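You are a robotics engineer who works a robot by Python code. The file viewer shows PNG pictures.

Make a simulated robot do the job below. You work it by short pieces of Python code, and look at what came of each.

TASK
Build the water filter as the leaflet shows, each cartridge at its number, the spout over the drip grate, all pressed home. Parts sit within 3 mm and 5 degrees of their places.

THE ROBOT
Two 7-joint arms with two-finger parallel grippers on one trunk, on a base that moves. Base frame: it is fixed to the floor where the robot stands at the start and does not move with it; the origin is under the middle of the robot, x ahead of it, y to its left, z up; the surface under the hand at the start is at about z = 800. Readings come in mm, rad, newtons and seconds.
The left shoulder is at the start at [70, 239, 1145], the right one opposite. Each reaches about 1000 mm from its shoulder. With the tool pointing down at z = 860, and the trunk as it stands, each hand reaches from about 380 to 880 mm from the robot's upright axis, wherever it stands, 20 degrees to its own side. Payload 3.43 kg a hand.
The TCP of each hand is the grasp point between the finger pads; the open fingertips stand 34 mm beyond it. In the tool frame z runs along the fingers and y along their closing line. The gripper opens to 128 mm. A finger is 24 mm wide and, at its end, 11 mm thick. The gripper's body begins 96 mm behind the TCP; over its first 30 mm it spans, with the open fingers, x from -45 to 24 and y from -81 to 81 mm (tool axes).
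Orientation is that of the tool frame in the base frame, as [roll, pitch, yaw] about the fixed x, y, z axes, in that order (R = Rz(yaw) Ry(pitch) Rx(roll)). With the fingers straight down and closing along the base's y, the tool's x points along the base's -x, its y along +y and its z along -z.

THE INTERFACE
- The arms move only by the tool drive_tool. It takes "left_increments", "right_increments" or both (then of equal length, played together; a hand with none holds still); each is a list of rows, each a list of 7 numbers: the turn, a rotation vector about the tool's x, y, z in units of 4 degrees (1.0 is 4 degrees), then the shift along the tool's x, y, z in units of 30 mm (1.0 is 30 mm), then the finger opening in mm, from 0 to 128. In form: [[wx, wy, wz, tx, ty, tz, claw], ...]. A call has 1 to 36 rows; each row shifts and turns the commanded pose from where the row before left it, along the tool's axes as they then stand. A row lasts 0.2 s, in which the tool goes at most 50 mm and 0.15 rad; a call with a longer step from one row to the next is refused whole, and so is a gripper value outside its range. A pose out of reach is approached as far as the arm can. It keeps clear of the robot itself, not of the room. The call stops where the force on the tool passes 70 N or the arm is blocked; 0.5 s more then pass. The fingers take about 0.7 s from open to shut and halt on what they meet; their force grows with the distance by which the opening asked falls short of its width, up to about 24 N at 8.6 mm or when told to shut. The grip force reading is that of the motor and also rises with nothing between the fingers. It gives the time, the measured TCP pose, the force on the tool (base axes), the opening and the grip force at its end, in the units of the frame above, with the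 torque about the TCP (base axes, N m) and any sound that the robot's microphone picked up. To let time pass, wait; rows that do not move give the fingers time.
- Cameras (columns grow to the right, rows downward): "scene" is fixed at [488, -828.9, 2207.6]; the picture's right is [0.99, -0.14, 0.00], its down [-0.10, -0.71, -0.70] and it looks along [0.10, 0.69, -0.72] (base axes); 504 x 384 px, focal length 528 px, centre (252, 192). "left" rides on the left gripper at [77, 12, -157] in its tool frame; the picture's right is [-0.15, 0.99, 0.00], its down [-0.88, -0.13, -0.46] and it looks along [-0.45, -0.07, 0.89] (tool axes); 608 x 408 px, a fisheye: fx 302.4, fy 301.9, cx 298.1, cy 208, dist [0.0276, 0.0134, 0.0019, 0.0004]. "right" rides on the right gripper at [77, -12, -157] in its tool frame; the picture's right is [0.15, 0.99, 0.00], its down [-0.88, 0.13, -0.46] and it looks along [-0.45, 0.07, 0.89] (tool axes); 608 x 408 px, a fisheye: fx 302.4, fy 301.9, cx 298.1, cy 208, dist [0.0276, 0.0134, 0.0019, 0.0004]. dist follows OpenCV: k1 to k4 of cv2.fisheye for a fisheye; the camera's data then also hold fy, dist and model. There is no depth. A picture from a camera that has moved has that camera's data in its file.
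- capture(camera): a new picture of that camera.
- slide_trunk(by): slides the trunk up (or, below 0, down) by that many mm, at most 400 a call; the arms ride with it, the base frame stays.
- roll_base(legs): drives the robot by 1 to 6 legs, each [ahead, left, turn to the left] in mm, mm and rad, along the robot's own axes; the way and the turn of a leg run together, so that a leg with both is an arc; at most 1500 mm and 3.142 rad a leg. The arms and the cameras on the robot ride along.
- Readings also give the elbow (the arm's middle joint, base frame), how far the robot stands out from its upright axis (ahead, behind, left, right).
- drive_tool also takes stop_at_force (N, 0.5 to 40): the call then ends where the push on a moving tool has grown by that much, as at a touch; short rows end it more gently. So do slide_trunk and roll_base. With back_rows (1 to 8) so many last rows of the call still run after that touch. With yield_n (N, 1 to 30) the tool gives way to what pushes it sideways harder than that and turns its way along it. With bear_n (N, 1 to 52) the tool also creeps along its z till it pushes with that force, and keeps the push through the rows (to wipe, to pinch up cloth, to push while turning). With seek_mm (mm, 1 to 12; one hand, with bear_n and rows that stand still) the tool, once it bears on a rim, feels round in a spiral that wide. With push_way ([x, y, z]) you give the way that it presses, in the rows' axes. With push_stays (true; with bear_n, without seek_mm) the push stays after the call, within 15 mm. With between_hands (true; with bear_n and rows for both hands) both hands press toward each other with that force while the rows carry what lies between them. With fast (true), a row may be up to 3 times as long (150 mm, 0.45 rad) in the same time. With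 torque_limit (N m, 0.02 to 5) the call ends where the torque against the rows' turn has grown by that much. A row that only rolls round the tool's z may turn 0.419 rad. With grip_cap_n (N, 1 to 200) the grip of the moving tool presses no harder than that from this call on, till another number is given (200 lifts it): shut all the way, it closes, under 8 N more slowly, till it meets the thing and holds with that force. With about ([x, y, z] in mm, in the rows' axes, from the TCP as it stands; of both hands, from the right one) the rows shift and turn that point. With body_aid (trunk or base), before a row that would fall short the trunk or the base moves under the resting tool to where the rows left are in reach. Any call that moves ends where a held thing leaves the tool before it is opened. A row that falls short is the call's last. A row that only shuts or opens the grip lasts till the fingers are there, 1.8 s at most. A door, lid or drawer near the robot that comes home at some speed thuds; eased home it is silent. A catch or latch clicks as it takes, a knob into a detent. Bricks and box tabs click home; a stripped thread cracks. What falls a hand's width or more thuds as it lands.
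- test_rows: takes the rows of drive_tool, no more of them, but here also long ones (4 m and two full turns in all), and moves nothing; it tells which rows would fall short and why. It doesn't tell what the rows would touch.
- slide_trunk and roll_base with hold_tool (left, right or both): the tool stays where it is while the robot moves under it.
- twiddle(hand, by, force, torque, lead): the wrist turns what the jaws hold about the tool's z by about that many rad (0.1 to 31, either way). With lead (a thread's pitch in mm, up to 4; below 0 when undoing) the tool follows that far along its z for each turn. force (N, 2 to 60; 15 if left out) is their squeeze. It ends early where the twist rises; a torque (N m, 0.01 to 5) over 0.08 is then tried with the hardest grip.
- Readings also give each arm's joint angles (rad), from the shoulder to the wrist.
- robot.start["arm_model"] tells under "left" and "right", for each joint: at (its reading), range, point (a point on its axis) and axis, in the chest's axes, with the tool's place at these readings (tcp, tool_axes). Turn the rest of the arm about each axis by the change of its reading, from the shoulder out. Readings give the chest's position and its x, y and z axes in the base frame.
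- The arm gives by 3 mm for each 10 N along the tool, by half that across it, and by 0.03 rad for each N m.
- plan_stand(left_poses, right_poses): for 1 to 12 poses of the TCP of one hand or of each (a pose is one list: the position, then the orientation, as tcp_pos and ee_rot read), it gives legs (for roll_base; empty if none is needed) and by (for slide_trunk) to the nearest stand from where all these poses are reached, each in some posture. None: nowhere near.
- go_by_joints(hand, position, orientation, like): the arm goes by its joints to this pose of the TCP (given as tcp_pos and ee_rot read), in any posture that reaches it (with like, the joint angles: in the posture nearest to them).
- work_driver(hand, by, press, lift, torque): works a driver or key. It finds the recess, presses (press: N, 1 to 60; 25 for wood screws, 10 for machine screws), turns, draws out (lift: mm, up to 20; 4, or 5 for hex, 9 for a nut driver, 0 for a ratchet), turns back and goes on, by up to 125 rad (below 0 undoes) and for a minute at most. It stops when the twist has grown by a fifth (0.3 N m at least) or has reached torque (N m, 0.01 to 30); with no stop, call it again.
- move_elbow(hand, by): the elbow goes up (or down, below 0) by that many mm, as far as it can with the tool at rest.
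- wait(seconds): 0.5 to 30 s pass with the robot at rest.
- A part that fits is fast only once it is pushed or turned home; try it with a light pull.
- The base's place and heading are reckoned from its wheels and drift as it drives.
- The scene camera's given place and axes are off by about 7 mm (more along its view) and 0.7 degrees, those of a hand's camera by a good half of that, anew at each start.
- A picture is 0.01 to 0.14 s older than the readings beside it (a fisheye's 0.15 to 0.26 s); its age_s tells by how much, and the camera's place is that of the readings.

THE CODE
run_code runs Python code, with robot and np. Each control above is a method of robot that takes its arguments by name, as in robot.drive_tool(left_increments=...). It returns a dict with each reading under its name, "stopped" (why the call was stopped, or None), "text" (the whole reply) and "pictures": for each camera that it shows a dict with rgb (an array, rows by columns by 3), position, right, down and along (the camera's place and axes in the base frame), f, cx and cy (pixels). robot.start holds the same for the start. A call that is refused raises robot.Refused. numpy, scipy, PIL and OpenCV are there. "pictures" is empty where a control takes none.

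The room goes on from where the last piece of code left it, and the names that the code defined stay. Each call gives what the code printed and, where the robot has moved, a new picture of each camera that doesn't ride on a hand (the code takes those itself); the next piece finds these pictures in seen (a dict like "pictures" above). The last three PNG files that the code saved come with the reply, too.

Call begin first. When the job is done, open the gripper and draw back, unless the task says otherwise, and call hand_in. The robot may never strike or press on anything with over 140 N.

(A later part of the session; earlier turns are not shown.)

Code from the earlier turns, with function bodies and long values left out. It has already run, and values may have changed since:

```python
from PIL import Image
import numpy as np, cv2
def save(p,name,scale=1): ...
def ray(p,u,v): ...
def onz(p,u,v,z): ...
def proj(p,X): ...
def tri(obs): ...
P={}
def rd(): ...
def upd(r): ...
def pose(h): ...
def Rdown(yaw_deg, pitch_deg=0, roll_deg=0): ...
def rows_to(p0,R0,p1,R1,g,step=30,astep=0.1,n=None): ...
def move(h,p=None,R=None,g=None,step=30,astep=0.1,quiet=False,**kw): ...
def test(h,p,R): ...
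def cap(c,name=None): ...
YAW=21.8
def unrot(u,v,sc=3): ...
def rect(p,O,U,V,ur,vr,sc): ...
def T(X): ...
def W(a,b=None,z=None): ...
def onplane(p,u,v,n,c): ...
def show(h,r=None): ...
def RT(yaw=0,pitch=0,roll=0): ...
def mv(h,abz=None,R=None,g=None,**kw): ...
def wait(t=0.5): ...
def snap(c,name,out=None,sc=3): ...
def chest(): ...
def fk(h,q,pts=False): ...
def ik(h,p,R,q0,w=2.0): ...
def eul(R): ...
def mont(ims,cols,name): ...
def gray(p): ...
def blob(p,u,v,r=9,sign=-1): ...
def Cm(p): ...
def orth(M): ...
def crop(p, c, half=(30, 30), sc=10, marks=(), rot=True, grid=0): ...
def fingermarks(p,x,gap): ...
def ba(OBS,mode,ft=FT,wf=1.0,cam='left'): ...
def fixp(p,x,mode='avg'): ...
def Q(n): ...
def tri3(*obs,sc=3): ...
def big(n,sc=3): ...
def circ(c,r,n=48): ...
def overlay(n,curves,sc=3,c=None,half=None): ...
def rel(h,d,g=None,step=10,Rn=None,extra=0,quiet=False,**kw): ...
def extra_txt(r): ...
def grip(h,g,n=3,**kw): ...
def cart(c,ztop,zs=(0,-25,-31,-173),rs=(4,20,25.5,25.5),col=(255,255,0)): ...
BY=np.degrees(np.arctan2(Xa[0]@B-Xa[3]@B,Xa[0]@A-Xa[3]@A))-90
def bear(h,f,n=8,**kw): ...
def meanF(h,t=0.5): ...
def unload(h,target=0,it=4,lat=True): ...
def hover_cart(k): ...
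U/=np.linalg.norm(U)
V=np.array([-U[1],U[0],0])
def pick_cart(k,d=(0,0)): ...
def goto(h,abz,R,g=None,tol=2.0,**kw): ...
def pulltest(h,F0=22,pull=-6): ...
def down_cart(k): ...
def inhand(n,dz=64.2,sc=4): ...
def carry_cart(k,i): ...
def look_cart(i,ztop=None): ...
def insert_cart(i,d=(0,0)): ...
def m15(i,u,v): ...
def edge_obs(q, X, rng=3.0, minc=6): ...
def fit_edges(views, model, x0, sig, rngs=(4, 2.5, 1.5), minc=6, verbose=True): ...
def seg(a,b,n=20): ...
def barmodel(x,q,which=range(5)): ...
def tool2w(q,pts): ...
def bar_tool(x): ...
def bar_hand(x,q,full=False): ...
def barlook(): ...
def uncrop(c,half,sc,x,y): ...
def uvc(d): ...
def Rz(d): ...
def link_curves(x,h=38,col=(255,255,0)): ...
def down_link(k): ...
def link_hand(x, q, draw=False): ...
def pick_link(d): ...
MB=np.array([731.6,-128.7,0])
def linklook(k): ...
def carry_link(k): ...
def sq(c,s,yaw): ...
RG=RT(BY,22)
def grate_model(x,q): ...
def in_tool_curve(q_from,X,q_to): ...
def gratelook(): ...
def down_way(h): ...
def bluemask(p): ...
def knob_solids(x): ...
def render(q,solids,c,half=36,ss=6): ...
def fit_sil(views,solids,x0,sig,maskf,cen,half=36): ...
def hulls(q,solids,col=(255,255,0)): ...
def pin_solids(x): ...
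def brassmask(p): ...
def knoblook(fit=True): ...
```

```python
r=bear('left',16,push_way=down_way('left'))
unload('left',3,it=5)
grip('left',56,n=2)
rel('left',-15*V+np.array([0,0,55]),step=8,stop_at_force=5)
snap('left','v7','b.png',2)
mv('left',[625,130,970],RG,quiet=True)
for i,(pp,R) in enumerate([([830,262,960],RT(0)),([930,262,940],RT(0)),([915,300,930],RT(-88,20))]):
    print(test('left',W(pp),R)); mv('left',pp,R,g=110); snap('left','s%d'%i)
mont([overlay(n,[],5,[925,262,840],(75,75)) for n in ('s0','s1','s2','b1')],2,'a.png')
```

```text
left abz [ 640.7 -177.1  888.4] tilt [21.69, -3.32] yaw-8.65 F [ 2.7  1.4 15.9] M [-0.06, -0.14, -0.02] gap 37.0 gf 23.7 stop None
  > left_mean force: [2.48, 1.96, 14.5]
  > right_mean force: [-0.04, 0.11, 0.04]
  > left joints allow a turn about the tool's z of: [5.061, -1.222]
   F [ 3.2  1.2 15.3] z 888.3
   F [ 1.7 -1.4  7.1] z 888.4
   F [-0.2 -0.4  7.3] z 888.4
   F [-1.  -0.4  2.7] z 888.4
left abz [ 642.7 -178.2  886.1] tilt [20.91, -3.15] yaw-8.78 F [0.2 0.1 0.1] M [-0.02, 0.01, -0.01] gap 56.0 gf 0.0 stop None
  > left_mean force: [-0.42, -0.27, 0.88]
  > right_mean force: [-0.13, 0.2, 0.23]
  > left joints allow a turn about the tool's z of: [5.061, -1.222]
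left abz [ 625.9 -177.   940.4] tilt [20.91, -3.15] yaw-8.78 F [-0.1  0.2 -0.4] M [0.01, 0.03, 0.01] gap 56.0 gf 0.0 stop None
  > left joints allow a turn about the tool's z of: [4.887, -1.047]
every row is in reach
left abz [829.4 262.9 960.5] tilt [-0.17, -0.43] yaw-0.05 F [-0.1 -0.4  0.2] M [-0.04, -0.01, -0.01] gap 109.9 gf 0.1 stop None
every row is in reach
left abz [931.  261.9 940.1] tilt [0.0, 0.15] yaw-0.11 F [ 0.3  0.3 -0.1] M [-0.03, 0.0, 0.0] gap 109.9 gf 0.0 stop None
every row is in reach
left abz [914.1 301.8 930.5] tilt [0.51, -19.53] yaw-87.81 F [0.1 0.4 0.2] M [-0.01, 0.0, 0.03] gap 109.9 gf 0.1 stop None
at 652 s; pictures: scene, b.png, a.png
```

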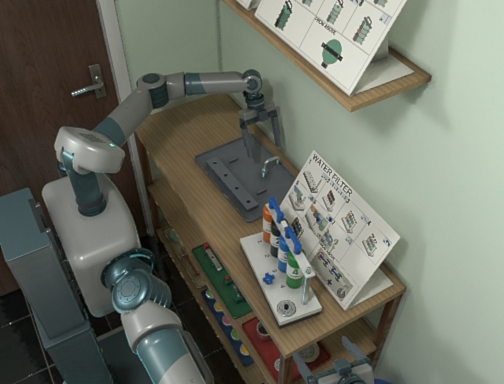

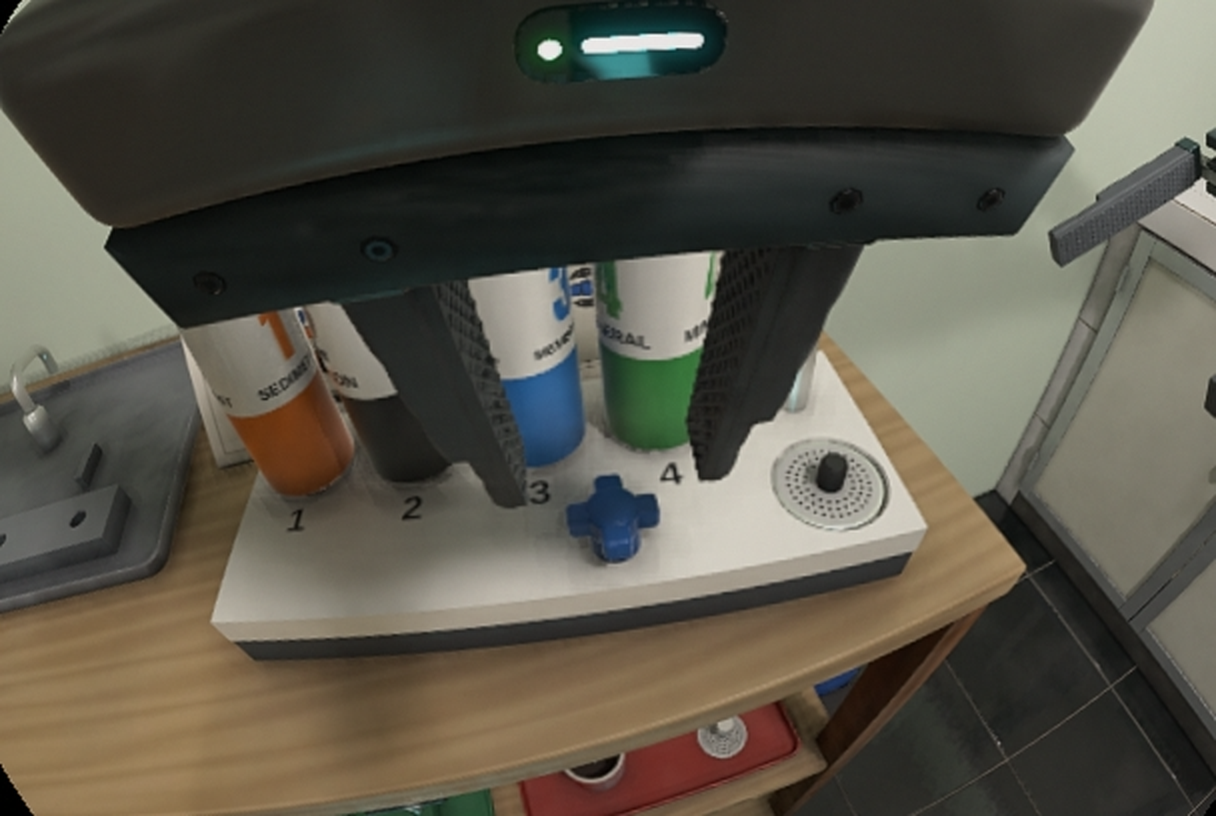

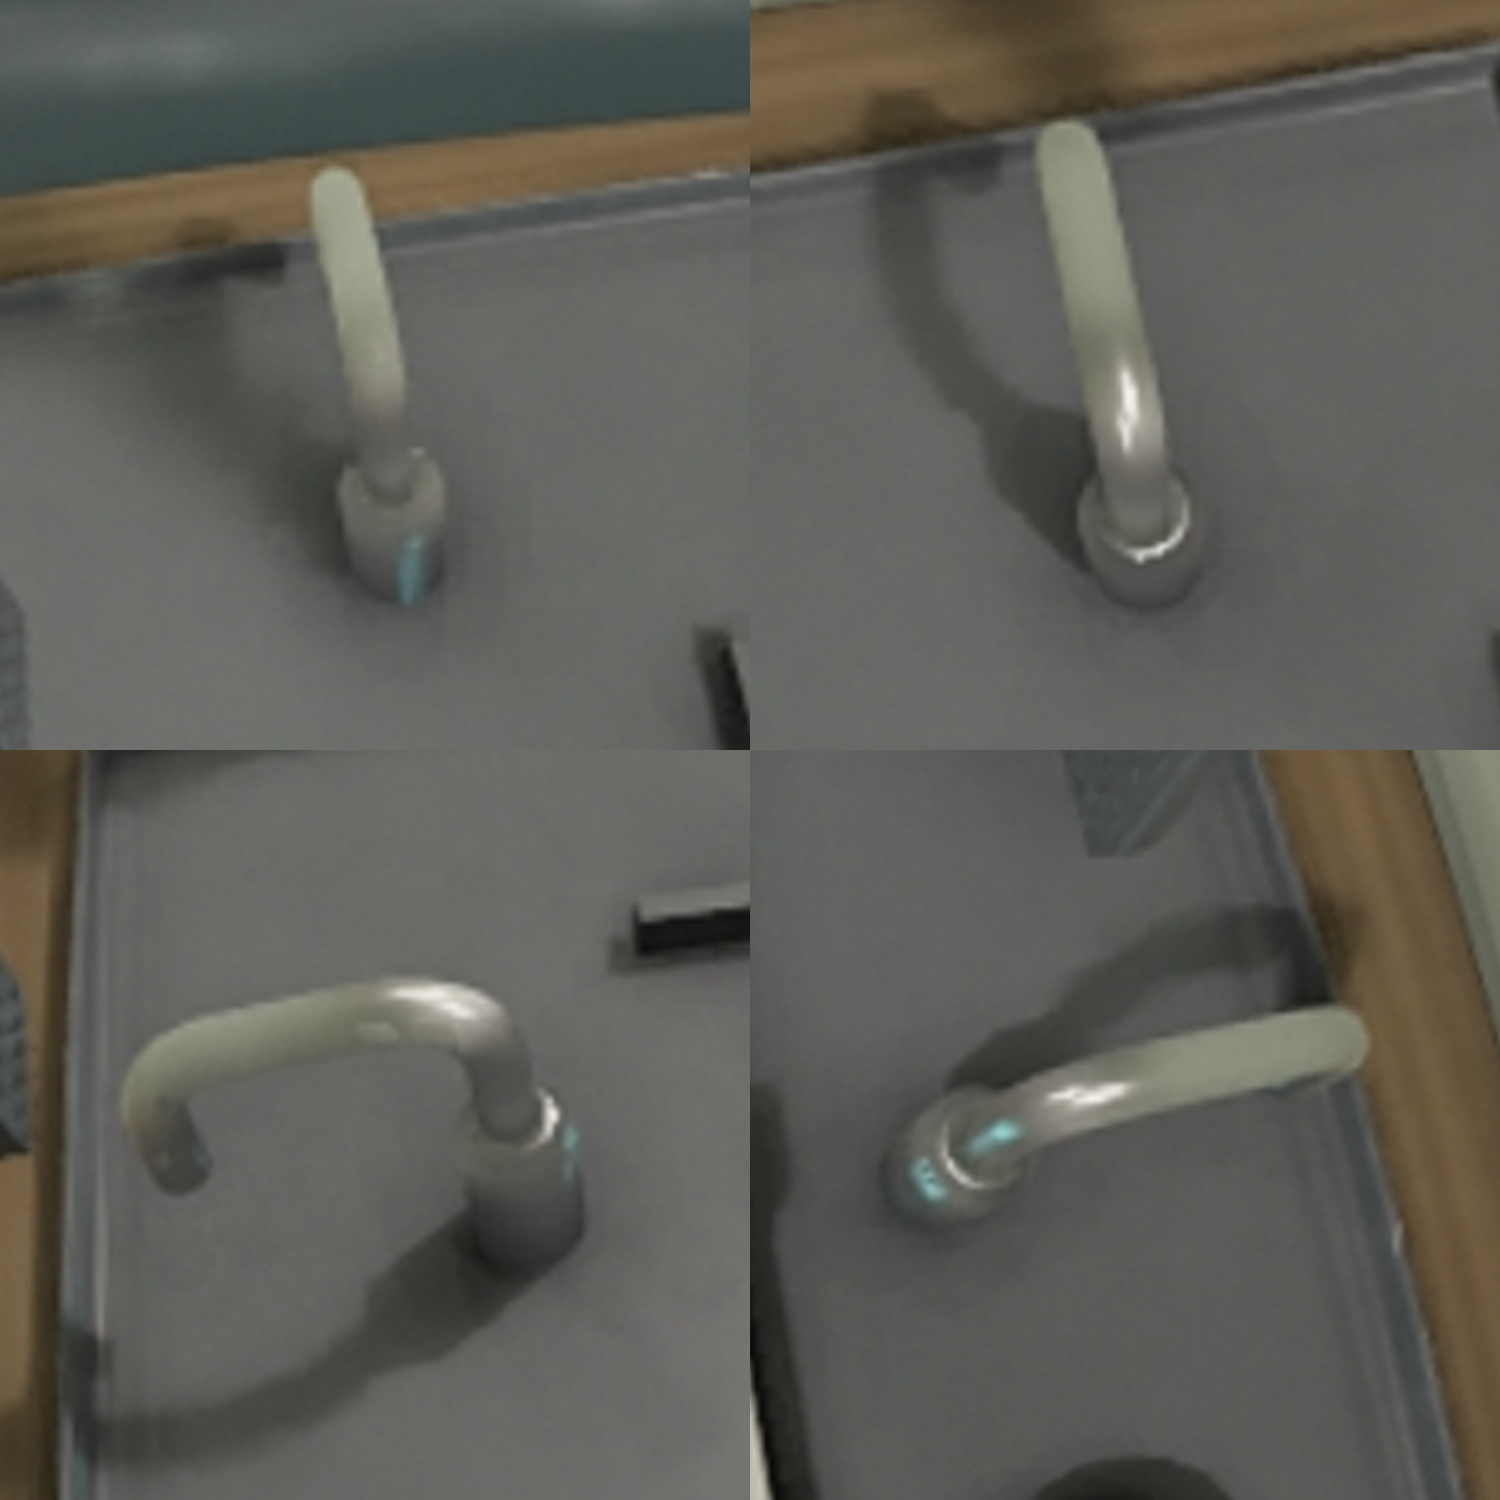

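```python
def neck_path(x):
    # a,b,yaw,zc(top of cup),zn(axis of level part),bend r,reach,zend
    r=x[5]; L=x[6]; t=np.linspace(0,np.pi/2,10)
    s=np.r_[np.zeros(5),r-r*np.cos(t),np.linspace(r,L-r,10)[1:-1],L-r+r*np.sin(t),np.full(4,L)]
    z=np.r_[np.linspace(x[3]+3,x[4]-r,6)[:-1],x[4]-r+r*np.sin(t),np.full(8,x[4]),x[4]-r+r*np.cos(t),np.linspace(x[4]-r,x[7],5)[1:]]
    u=np.array([np.cos(np.radians(x[2])),np.sin(np.radians(x[2])),0])
    return np.array([W(np.array([x[0],x[1],zz])+ss*u) for ss,zz in zip(s,z)])
def tube_edges(q,X,r):
    tg=np.gradient(X,axis=0); n=np.cross(tg,X-q['position']); n/=np.linalg.norm(n,axis=1)[:,None]
    return [X+r*n,X-r*n]
def spout_model(x,q):
    out=tube_edges(q,neck_path(x),x[8])
    out+=tube_edges(q,seg([x[0],x[1],806],[x[0],x[1],x[3]-4],14),x[9])
    return out
def m5(n,i,xx,yy):
    c=proj(Q(n),W(925,262,840)); return (Q(n),*uncrop(c,(75,75),5,xx-750*(i%2),yy-750*(i//2)))
X,res=tri([m5('s0',0,391,480),m5('s1',1,1135,507),m5('s2',2,510,1122),m5('b1',3,980,1150)]); cupt=T(X); print(cupt,res)
vs=[Q(n) for n in ('s0','s1','s2','b1')]
xs=fit_edges(vs,spout_model,[cupt[0],cupt[1],2,cupt[2],866,15,58,846,5.3,10.7],[3,3,4,0.5,5,4,1,1,1,1],rngs=(5,4,2.5,1.5),minc=4)
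mont([overlay(n,[(X,(255,0,0)) for X in spout_model(xs,Q(n))+[circ([xs[0],xs[1],803.5],xs[9])]],5,[925,262,840],(70,65)) for n in ('s0','s1','s2','b1')],2,'a.png')
```

```text
[900.9 262.6 836.7] [array([0.5, 0.2]), array([-1.8, -1.2]), array([-0.2, -0.5]), array([-1.3,  0.9])]
fit [899.89, 263.17, 3.27, 836.75, 871.04, 18.05, 60.39, 845.99, 5.37, 10.75] n 290 med 0.36
at 652 s; pictures: a.png
```

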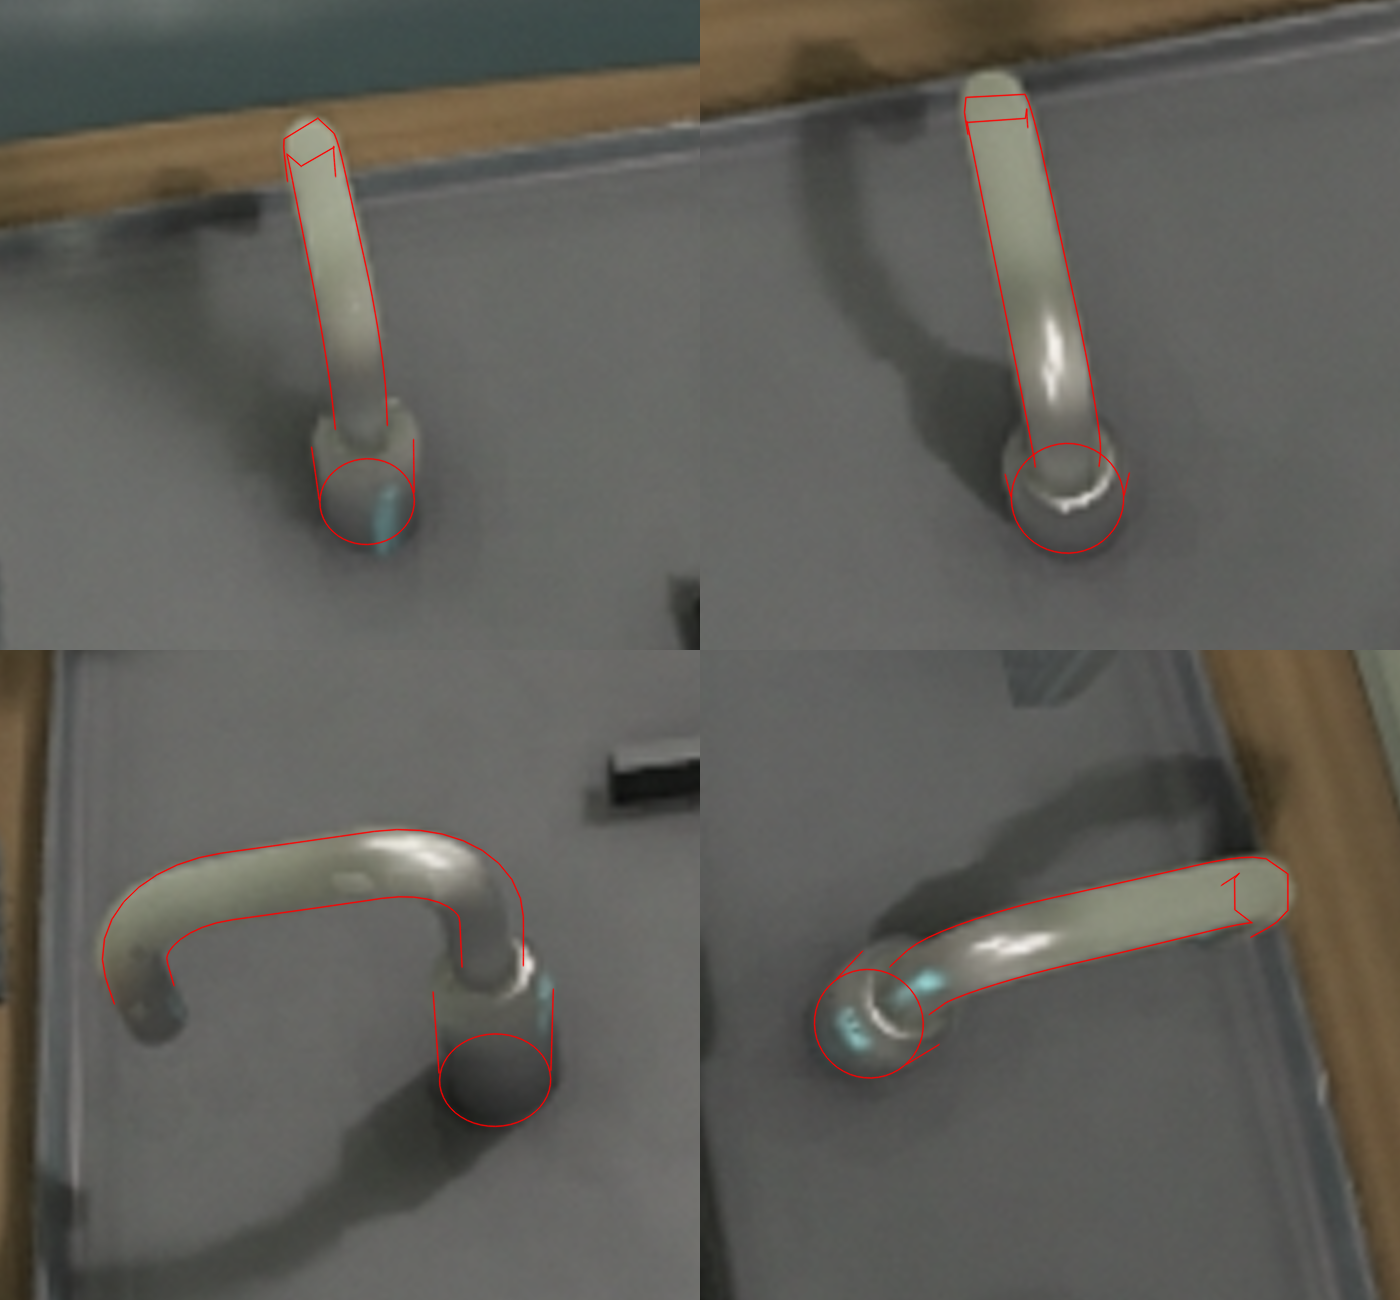

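```python
sy=xs[2]; RS=RT(sy); hs=np.array([np.cos(np.radians(sy)),np.sin(np.radians(sy)),0]); ls=np.array([-hs[1],hs[0],0])
w=np.array([xs[0],xs[1],0])+5*hs
mv('left',[w[0],w[1],950],RS,g=40,quiet=True)
goto('left',[w[0],w[1],925],RS,step=8)
mv('left',[w[0],w[1],874],RS,step=5,stop_at_force=3)
def spoutlook(n='s3'):
    snap('left',n); q=Q(n); t=T(q['tcpb']); print(t)
    x=fit_edges([q],spout_model,xs,[.3,4,3,.05,.1,.1,.1,.1,.3,.3],rngs=(4,2.5,1.5),minc=3)
    d=np.array([x[0],x[1],0])-t; print('along',d@hs,'left',d@ls,'yaw tool',np.degrees(np.arctan2(-q['Rb'][0,1],q['Rb'][1,1]))-YAW)
    Image.fromarray(overlay(n,[(X,(255,0,0)) for X in spout_model(x,q)+[circ([x[0],x[1],803.5],x[9]),circ([x[0],x[1],833.5],x[9])]],6,[915,263,850],(60,90))).save('a.png')
    return x
xs2=spoutlook()
```

```text
left abz [904.3 263.1 925.1] tilt [-0.18, 0.14] yaw3.44 F [-0.2  0.6  0.3] M [0.01, -0.03, -0.01] gap 39.8 gf 0.1 stop None
left abz [907.2 263.7 874. ] tilt [-0.01, 0.15] yaw3.04 F [-0.6  0.4 -0.1] M [-0.04, -0.01, 0.01] gap 39.8 gf 0.0 stop None
[906.7 262.5 874.1]
fit [899.82, 262.77, 3.59, 836.75, 871.03, 18.05, 60.39, 845.99, 5.36, 10.85] n 94 med 0.25
along -6.837429455894353 left 0.662562158841067 yaw tool 3.001118978533757
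at 661 s; pictures: scene, a.png
```

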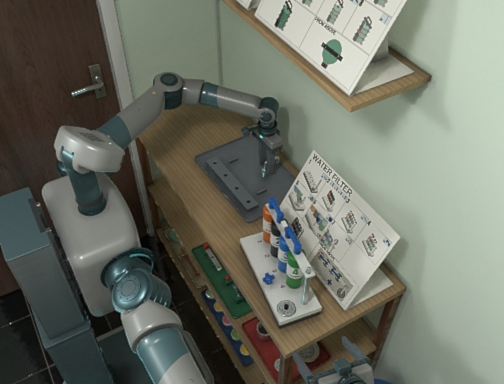

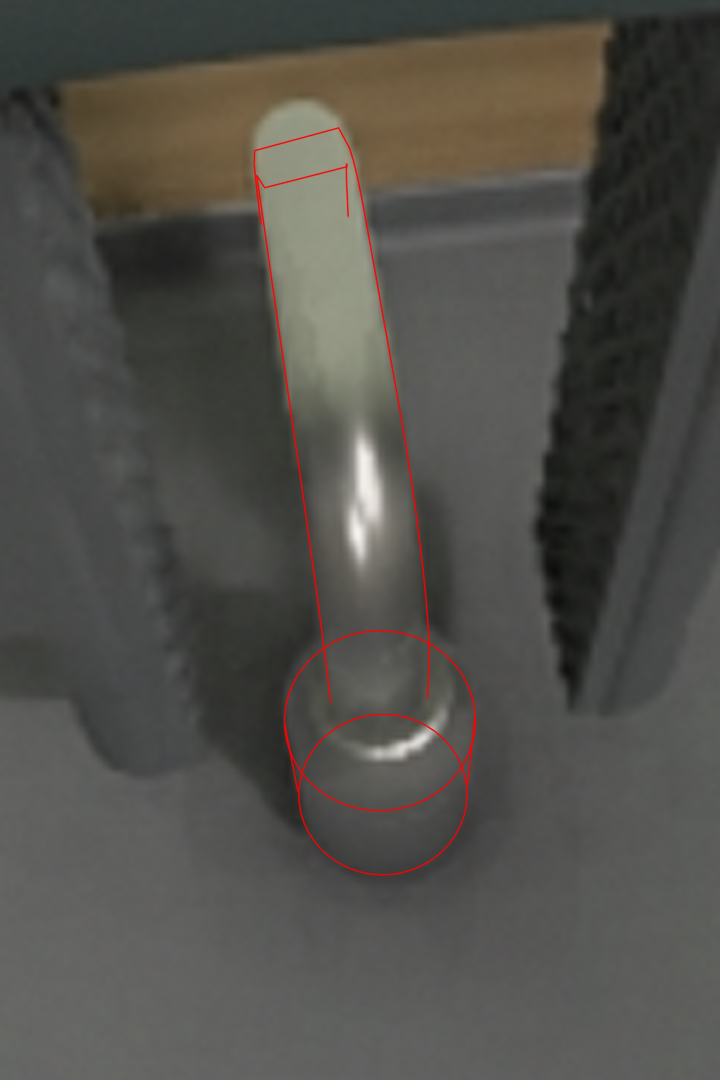

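```python
rel('left',0.7*ls-1.0*hs+np.array([0,0,1.5]),step=1,Rn=Rz(0.4),quiet=True)
grip('left',17,n=2); grip('left',0,n=4); snap('left','s4'); q3=Q('s4'); print(T(q3['tcpb']))
r=rel('left',[0,0,12],step=2,stop_at_force=5); assert not r['stopped']
rel('left',[0,0,70],step=10); snap('left','s5'); q4=Q('s5')
x=xs2
cv=spout_model(x,q3)+[circ([x[0],x[1],803.5],x[9]),circ([x[0],x[1],833.5],x[9])]
c=proj(q3,W(915,263,850))
mont([crop(qq,c,(45,90),6,[(proj(q3,X),(255,0,0)) for X in cv]) for qq in (q3,q4)],2,'a.png')
```

```text
left abz [903.9 262.8 873.2] tilt [0.04, 0.21] yaw3.44 F [ 0.3 -0.2  0.5] M [-0.0, -0.01, 0.04] gap 16.6 gf 0.0 stop None
  > left_mean force: [-0.25, 0.01, 0.12]
  > right_mean force: [-0.27, -0.03, -0.09]
  > left joints allow a turn about the tool's z of: [3.665, -2.269]
left abz [903.9 262.6 873.2] tilt [0.23, 0.05] yaw3.50 F [-0.  -0.1 -0.2] M [-0.04, -0.01, 0.0] gap 10.1 gf 23.5 stop None
  > left_mean force: [-0.16, -0.08, -0.13]
  > right_mean force: [0.15, 0.13, 0.0]
  > left joints allow a turn about the tool's z of: [3.665, -2.269]
[904.3 262.4 874.5]
left abz [905.3 263.9 888.4] tilt [0.23, 0.05] yaw3.50 F [-0.1  0.7 -0.1] M [-0.01, 0.01, 0.0] gap 10.1 gf 24.1 stop None
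  > left joints allow a turn about the tool's z of: [3.665, -2.269]
left abz [902.6 263.1 957.6] tilt [0.23, 0.05] yaw3.50 F [-0.2  0.6 -1.1] M [0.01, -0.0, 0.0] gap 10.1 gf 23.9 stop None
  > left joints allow a turn about the tool's z of: [3.665, -2.269]
at 669 s; pictures: scene, a.png
```

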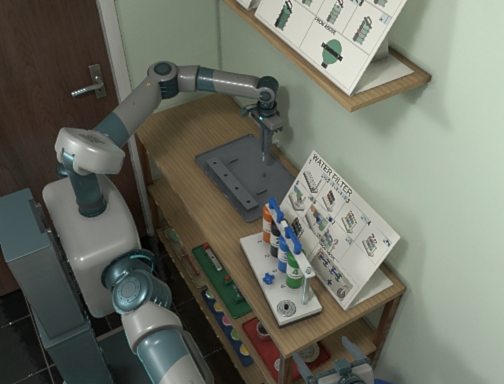

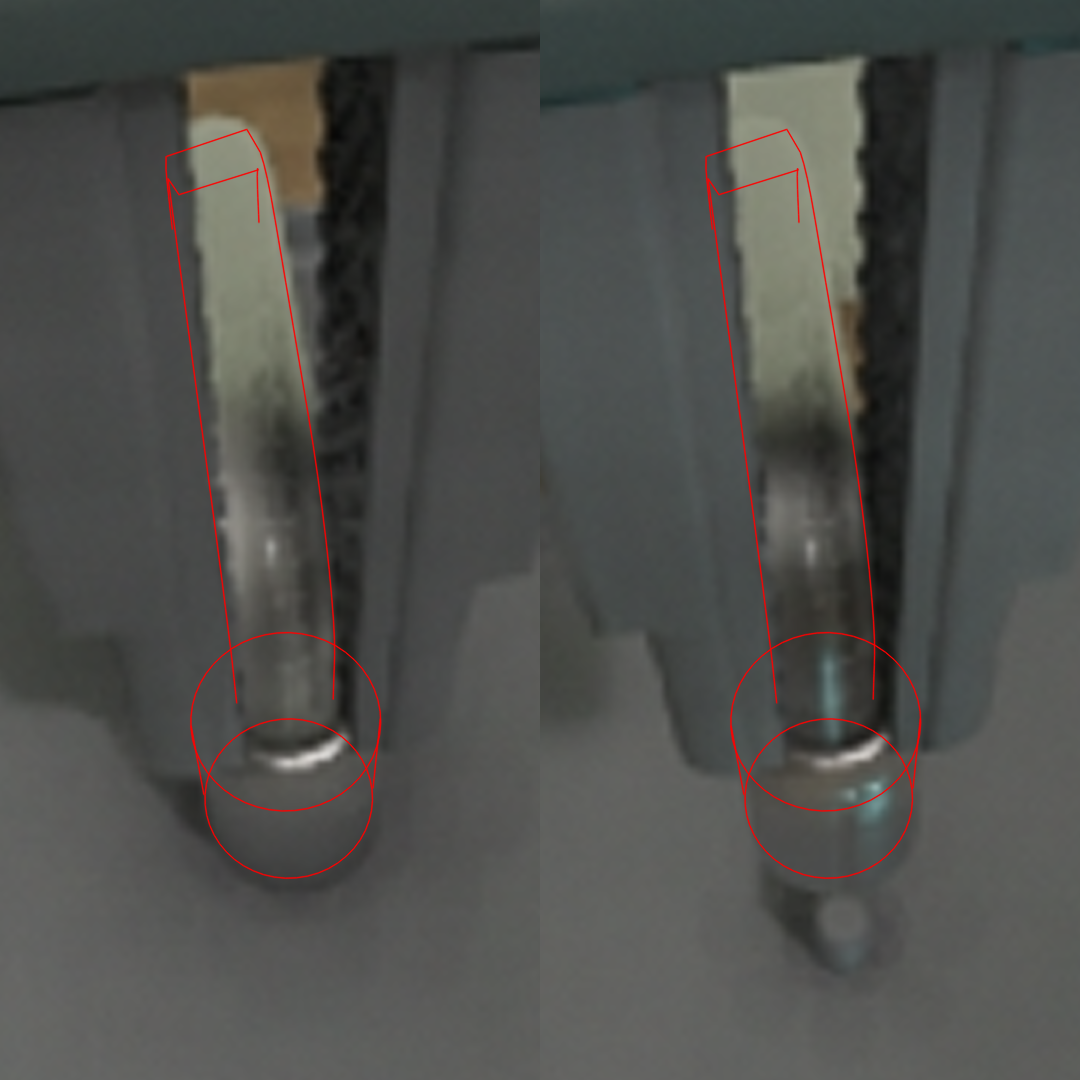

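```python
ST=np.array([5.6,0,71.])
Ro4=RT(80,60)
print(test('right',W(680,-470,1045),Ro4))
mv('right',[680,-470,1045],Ro4)
RS2=Rz(BY-180-3.5)@q3['Rb']
mv('left',[760,230,1080],RT(-60),step=20,quiet=True)
mv('left',[700,120,1125],RT(-130),step=20,quiet=True)
mv('left',[680,60,1125],RS2,step=20,quiet=True)
POST=MB+167*U; print(POST)
offs=T(RS2@ST); print(offs)
t=POST-offs; t[2]=1112
print(test('left',W(t[0]-20,t[1],1125),RS2))
mv('left',[t[0]-20,t[1],1125],RS2,step=25,quiet=True)
mv('left',t,RS2,step=5,stop_at_force=4); print(rd()['left_joint angles'])
def postlook():
    snap('left','s6'); snap('right','r10'); q=Q('s6'); tc=T(q['tcpb']); kc=T(tool2w(q,ST)); print('tcp',tc,'cup bottom',kc,'post-cup',uvc(POST-kc))
    cv=[(circ(kc,10.9),(255,255,0)),(circ(POST+[0,0,1018.3],3.7),(255,0,0)),(circ(POST+[0,0,1001],7.3),(255,0,0))]
    cv+=[(np.array([W(POST+i*U+j*V+[0,0,1001]) for i,j in [(-30,14),(16.5,14),(16.5,-14),(-30,-14)]]),(255,0,0))]
    a=overlay('s6',cv,10,POST+[0,0,1020],(42,42))
    b=crop(P['r10'],proj(Q('r10'),W(POST+[0,0,1025])),(42,42),10)
    mont([a,b],2,'a.png')
postlook()
```

```text
every row is in reach
right abz [ 677.4 -469.3 1045.6] tilt [8.62, 48.71] yaw79.86 F [ 0.6 -0.1  0.5] M [-0.01, -0.01, -0.01] gap 128.3 gf 0.0 stop None
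[ 706.9 -293.9    0. ]
[  5.2  -0.8 -71. ]
left hand would fall short: row 10 (row 10: joint 2 at its end (1 is at the shoulder); short by 9.0 mm and 0.0 rad; the last pose is in reach with the trunk moved by 100.0 mm; with body_aid the robot looks for a place from which the rows are in reach)
left abz [ 688.5 -285.4 1121.6] tilt [0.03, -0.21] yaw-188.39 F [ 0.   0.3 -1. ] M [-0.01, -0.02, 0.03] gap 10.1 gf 24.4 stop None
[2.0, -0.401, -1.515, 0.981, 1.963, -1.684, -1.871]
tcp [ 689.4 -285.2 1122.1] cup bottom [ 695.  -286.3 1051.1] post-cup [ 5.8 12.9]
at 685 s; pictures: scene, a.png
```

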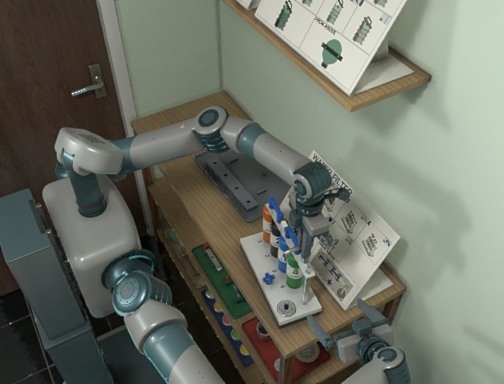

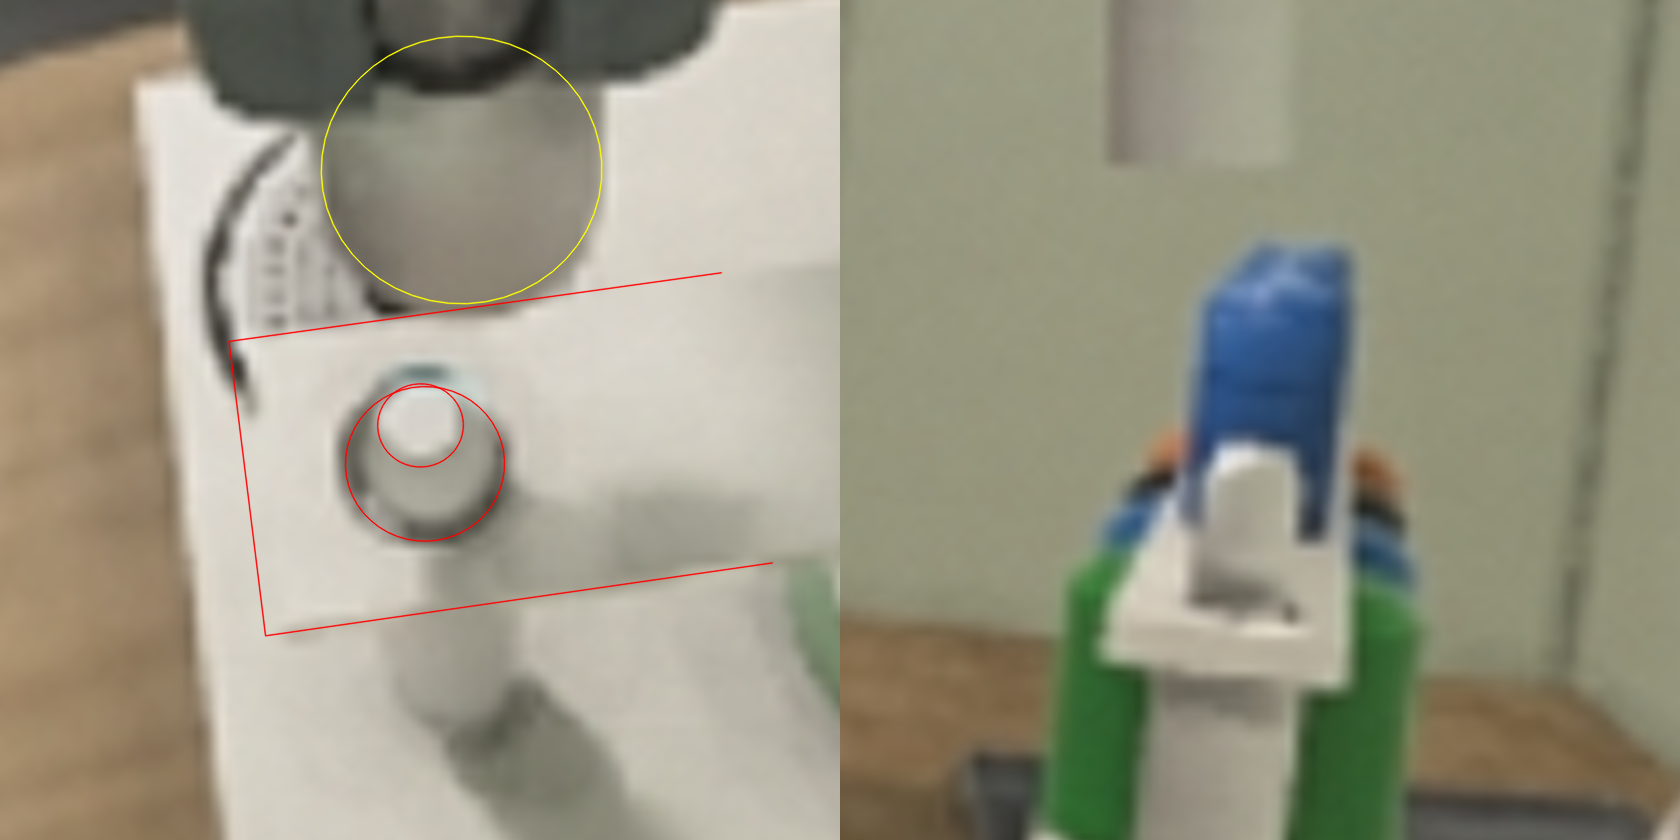

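```python
rel('left',[0,15,5],step=5,quiet=True)
r=upd(robot.roll_base(legs=[[0,-80,0]],hold_tool='both')); extra_txt(r); show('left'); show('right'); print(r['left_joint angles'],r['right_joint angles'],r['robot x, y, heading'])
t=POST-offs; t[2]=1110
print(test('left',W(t),RS2), test('left',W(t[0],t[1],1065),RS2))
```

```text
left abz [ 689.2 -270.4 1128. ] tilt [0.03, -0.21] yaw-188.39 F [-0.1  0.2 -0.8] M [-0.04, -0.04, 0.04] gap 10.1 gf 24.0 stop None
right abz [ 679.3 -469.6 1046. ] tilt [8.68, 48.79] yaw79.80 F [ 0.2 -0.3  0.1] M [-0.05, 0.01, -0.02] gap 128.3 gf 0.0 stop None
[1.997, -0.145, -1.506, 1.344, 1.979, -1.655, -1.768] [2.032, 1.52, -2.0, 1.852, 2.574, -1.15, -1.278] [205.3, -0.6, 0.379]
every row is in reach every row is in reach
at 689 s; pictures: scene
```

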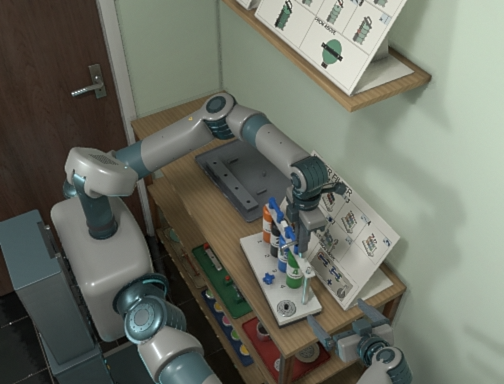

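```python
ST=np.array([6.2,0,71.]); offs=T(RS2@ST)
t=POST-offs-14*V; t[2]=1108
mv('left',t,RS2,step=5,stop_at_force=4)
postlook()
q=Q('s6')
def barend(x,q):
    u=np.array([np.cos(np.radians(x[2])),np.sin(np.radians(x[2])),0]); v=np.array([-u[1],u[0],0]); c=np.array([x[0],x[1],1001.])
    return [circ(c,7.6,32),seg(c-150*u+14.2*v,c+14*u+14.2*v,60),seg(c-150*u-14.2*v,c-20*u-14.2*v,60),seg(c+16.5*u-12*v,c+16.5*u+12*v,12)]
xe=fit_edges([q],barend,[POST[0],POST[1],-98.5],[4,4,1],rngs=(5,3,1.5),minc=3)
Image.fromarray(overlay('s6',[(X,(255,0,0)) for X in barend(xe,q)],5,[xe[0],xe[1]+50,1001],(140,60))).save('b.png')
```

```text
left abz [ 687.9 -292.2 1108.4] tilt [-0.06, -0.03] yaw-188.39 F [ 0.1  0.6 -1.1] M [0.03, -0.03, 0.01] gap 10.1 gf 23.9 stop None
tcp [ 688.  -291.8 1108.4] cup bottom [ 694.  -292.9 1037.4] post-cup [-0.9 13. ]
fit [706.41, -294.82, -99.14] n 129 med 0.37
at 692 s; pictures: scene, a.png, b.png
```

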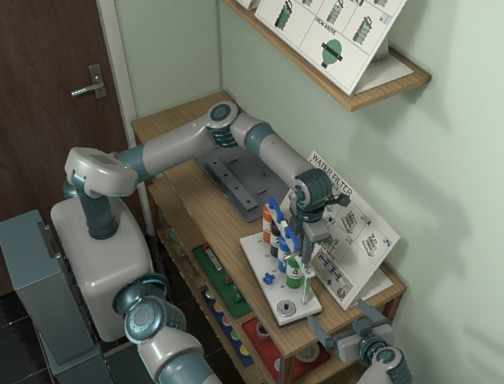

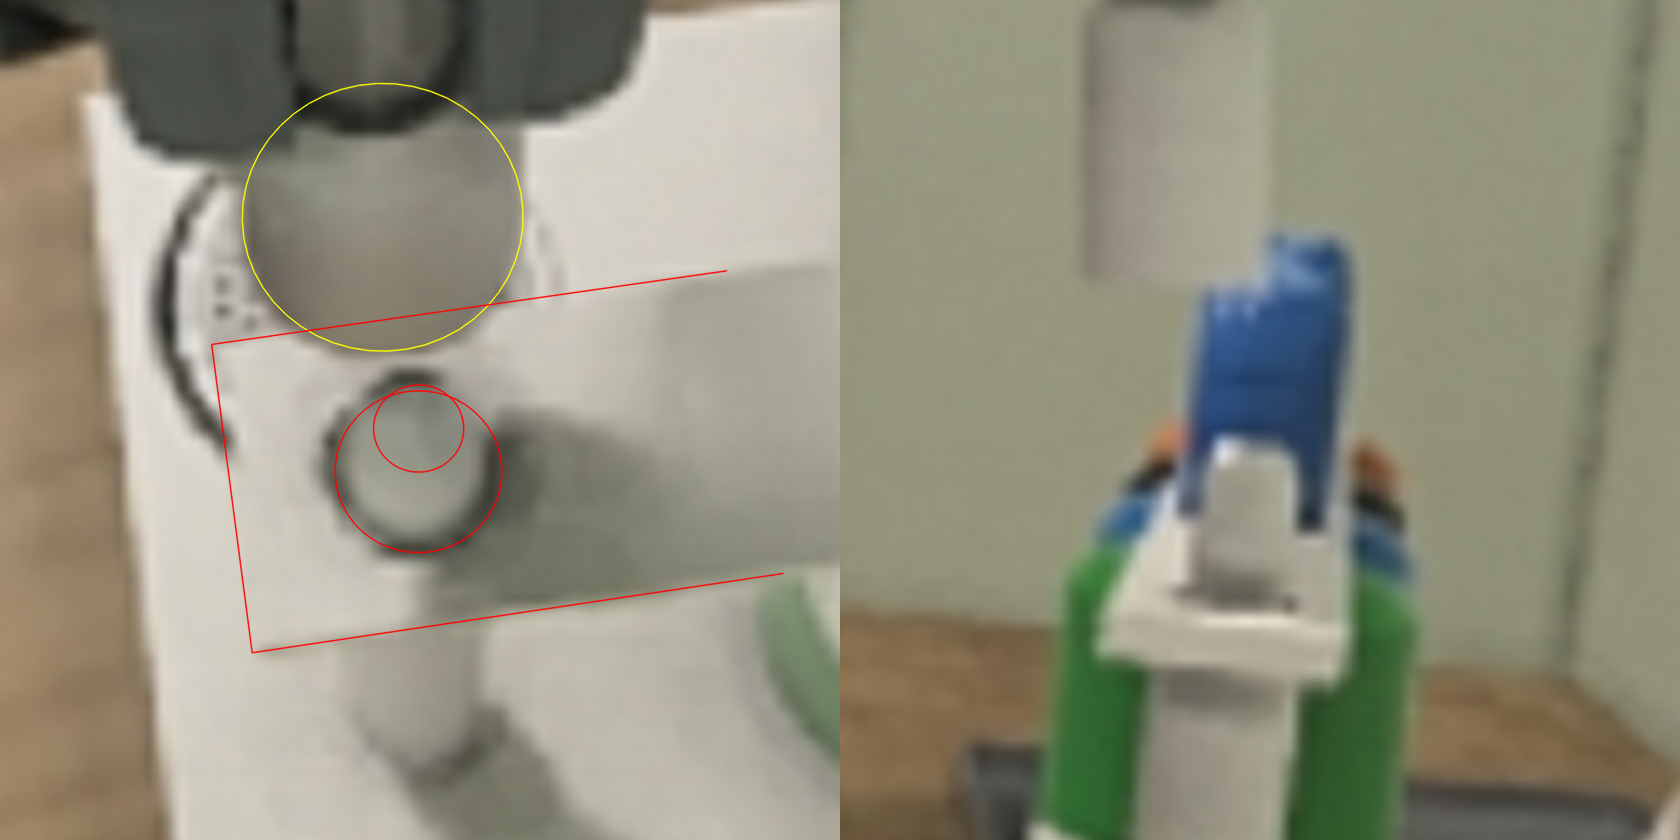

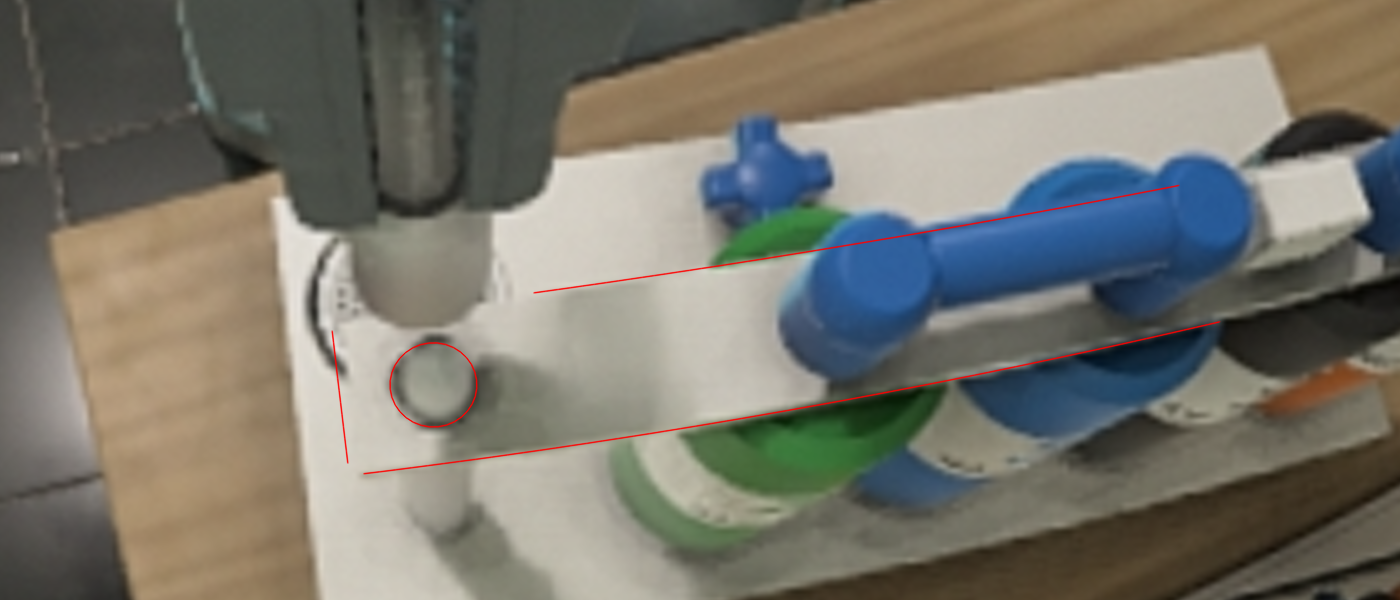

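```python
POST=np.array([706.5,-294.5,0])
rel('left',[12.2,-1.6,-4],step=3,Rn=Rz(-0.5),stop_at_force=3,quiet=True)
rel('left',[0,0,-10],step=2,stop_at_force=3)
postlook()
```

```text
left abz [ 700.4 -293.  1094.2] tilt [-0.23, 0.0] yaw-188.85 F [-0.2  0.7 -1.3] M [0.02, -0.03, 0.0] gap 10.1 gf 23.9 stop None
  > left joints allow a turn about the tool's z of: [1.222, -3.84]
tcp [ 699.8 -292.5 1094.3] cup bottom [ 705.7 -293.4 1023.3] post-cup [1. 1.]
at 696 s; pictures: scene, a.png
```

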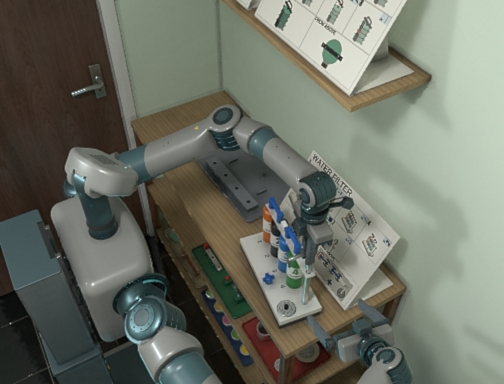

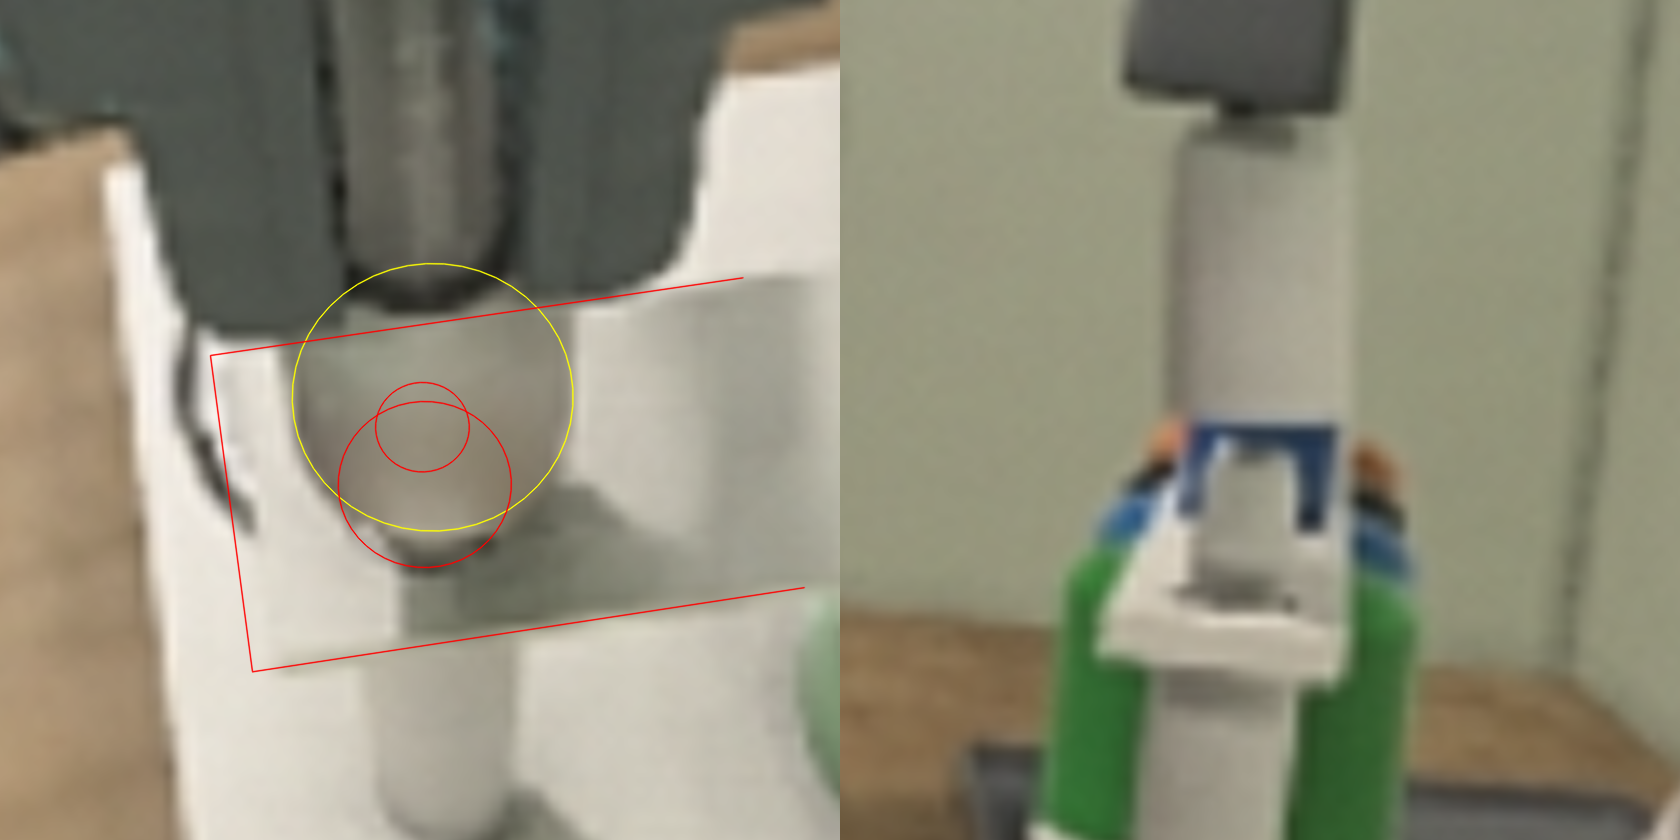

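```python
r=rel('left',0.3*U+np.array([0,0,-27]),step=0.8,stop_at_force=5)
print(meanF('left')); postlook()
```

```text
left abz [ 701.2 -292.8 1071.4] tilt [0.02, 0.15] yaw-188.85 F [ 2.6 -0.2  0.8] M [0.06, -0.14, 0.0] gap 10.1 gf 23.6 stop stopped in row 31 (left hand): the force on the tool changed by as much as was asked; the commanded pose now lies on the row's line, as far along as the tool got
  > left joints allow a turn about the tool's z of: [1.222, -3.84]
  > stopped in row 31 (left hand): the force on the tool changed by as much as was asked; the commanded pose now lies on the row's line, as far along as the tool got
[2.4 0.5 0.9]
tcp [ 701.  -293.  1072.1] cup bottom [ 707.2 -293.8 1001.1] post-cup [ 0.8 -0.6]
at 704 s; pictures: scene, a.png
```

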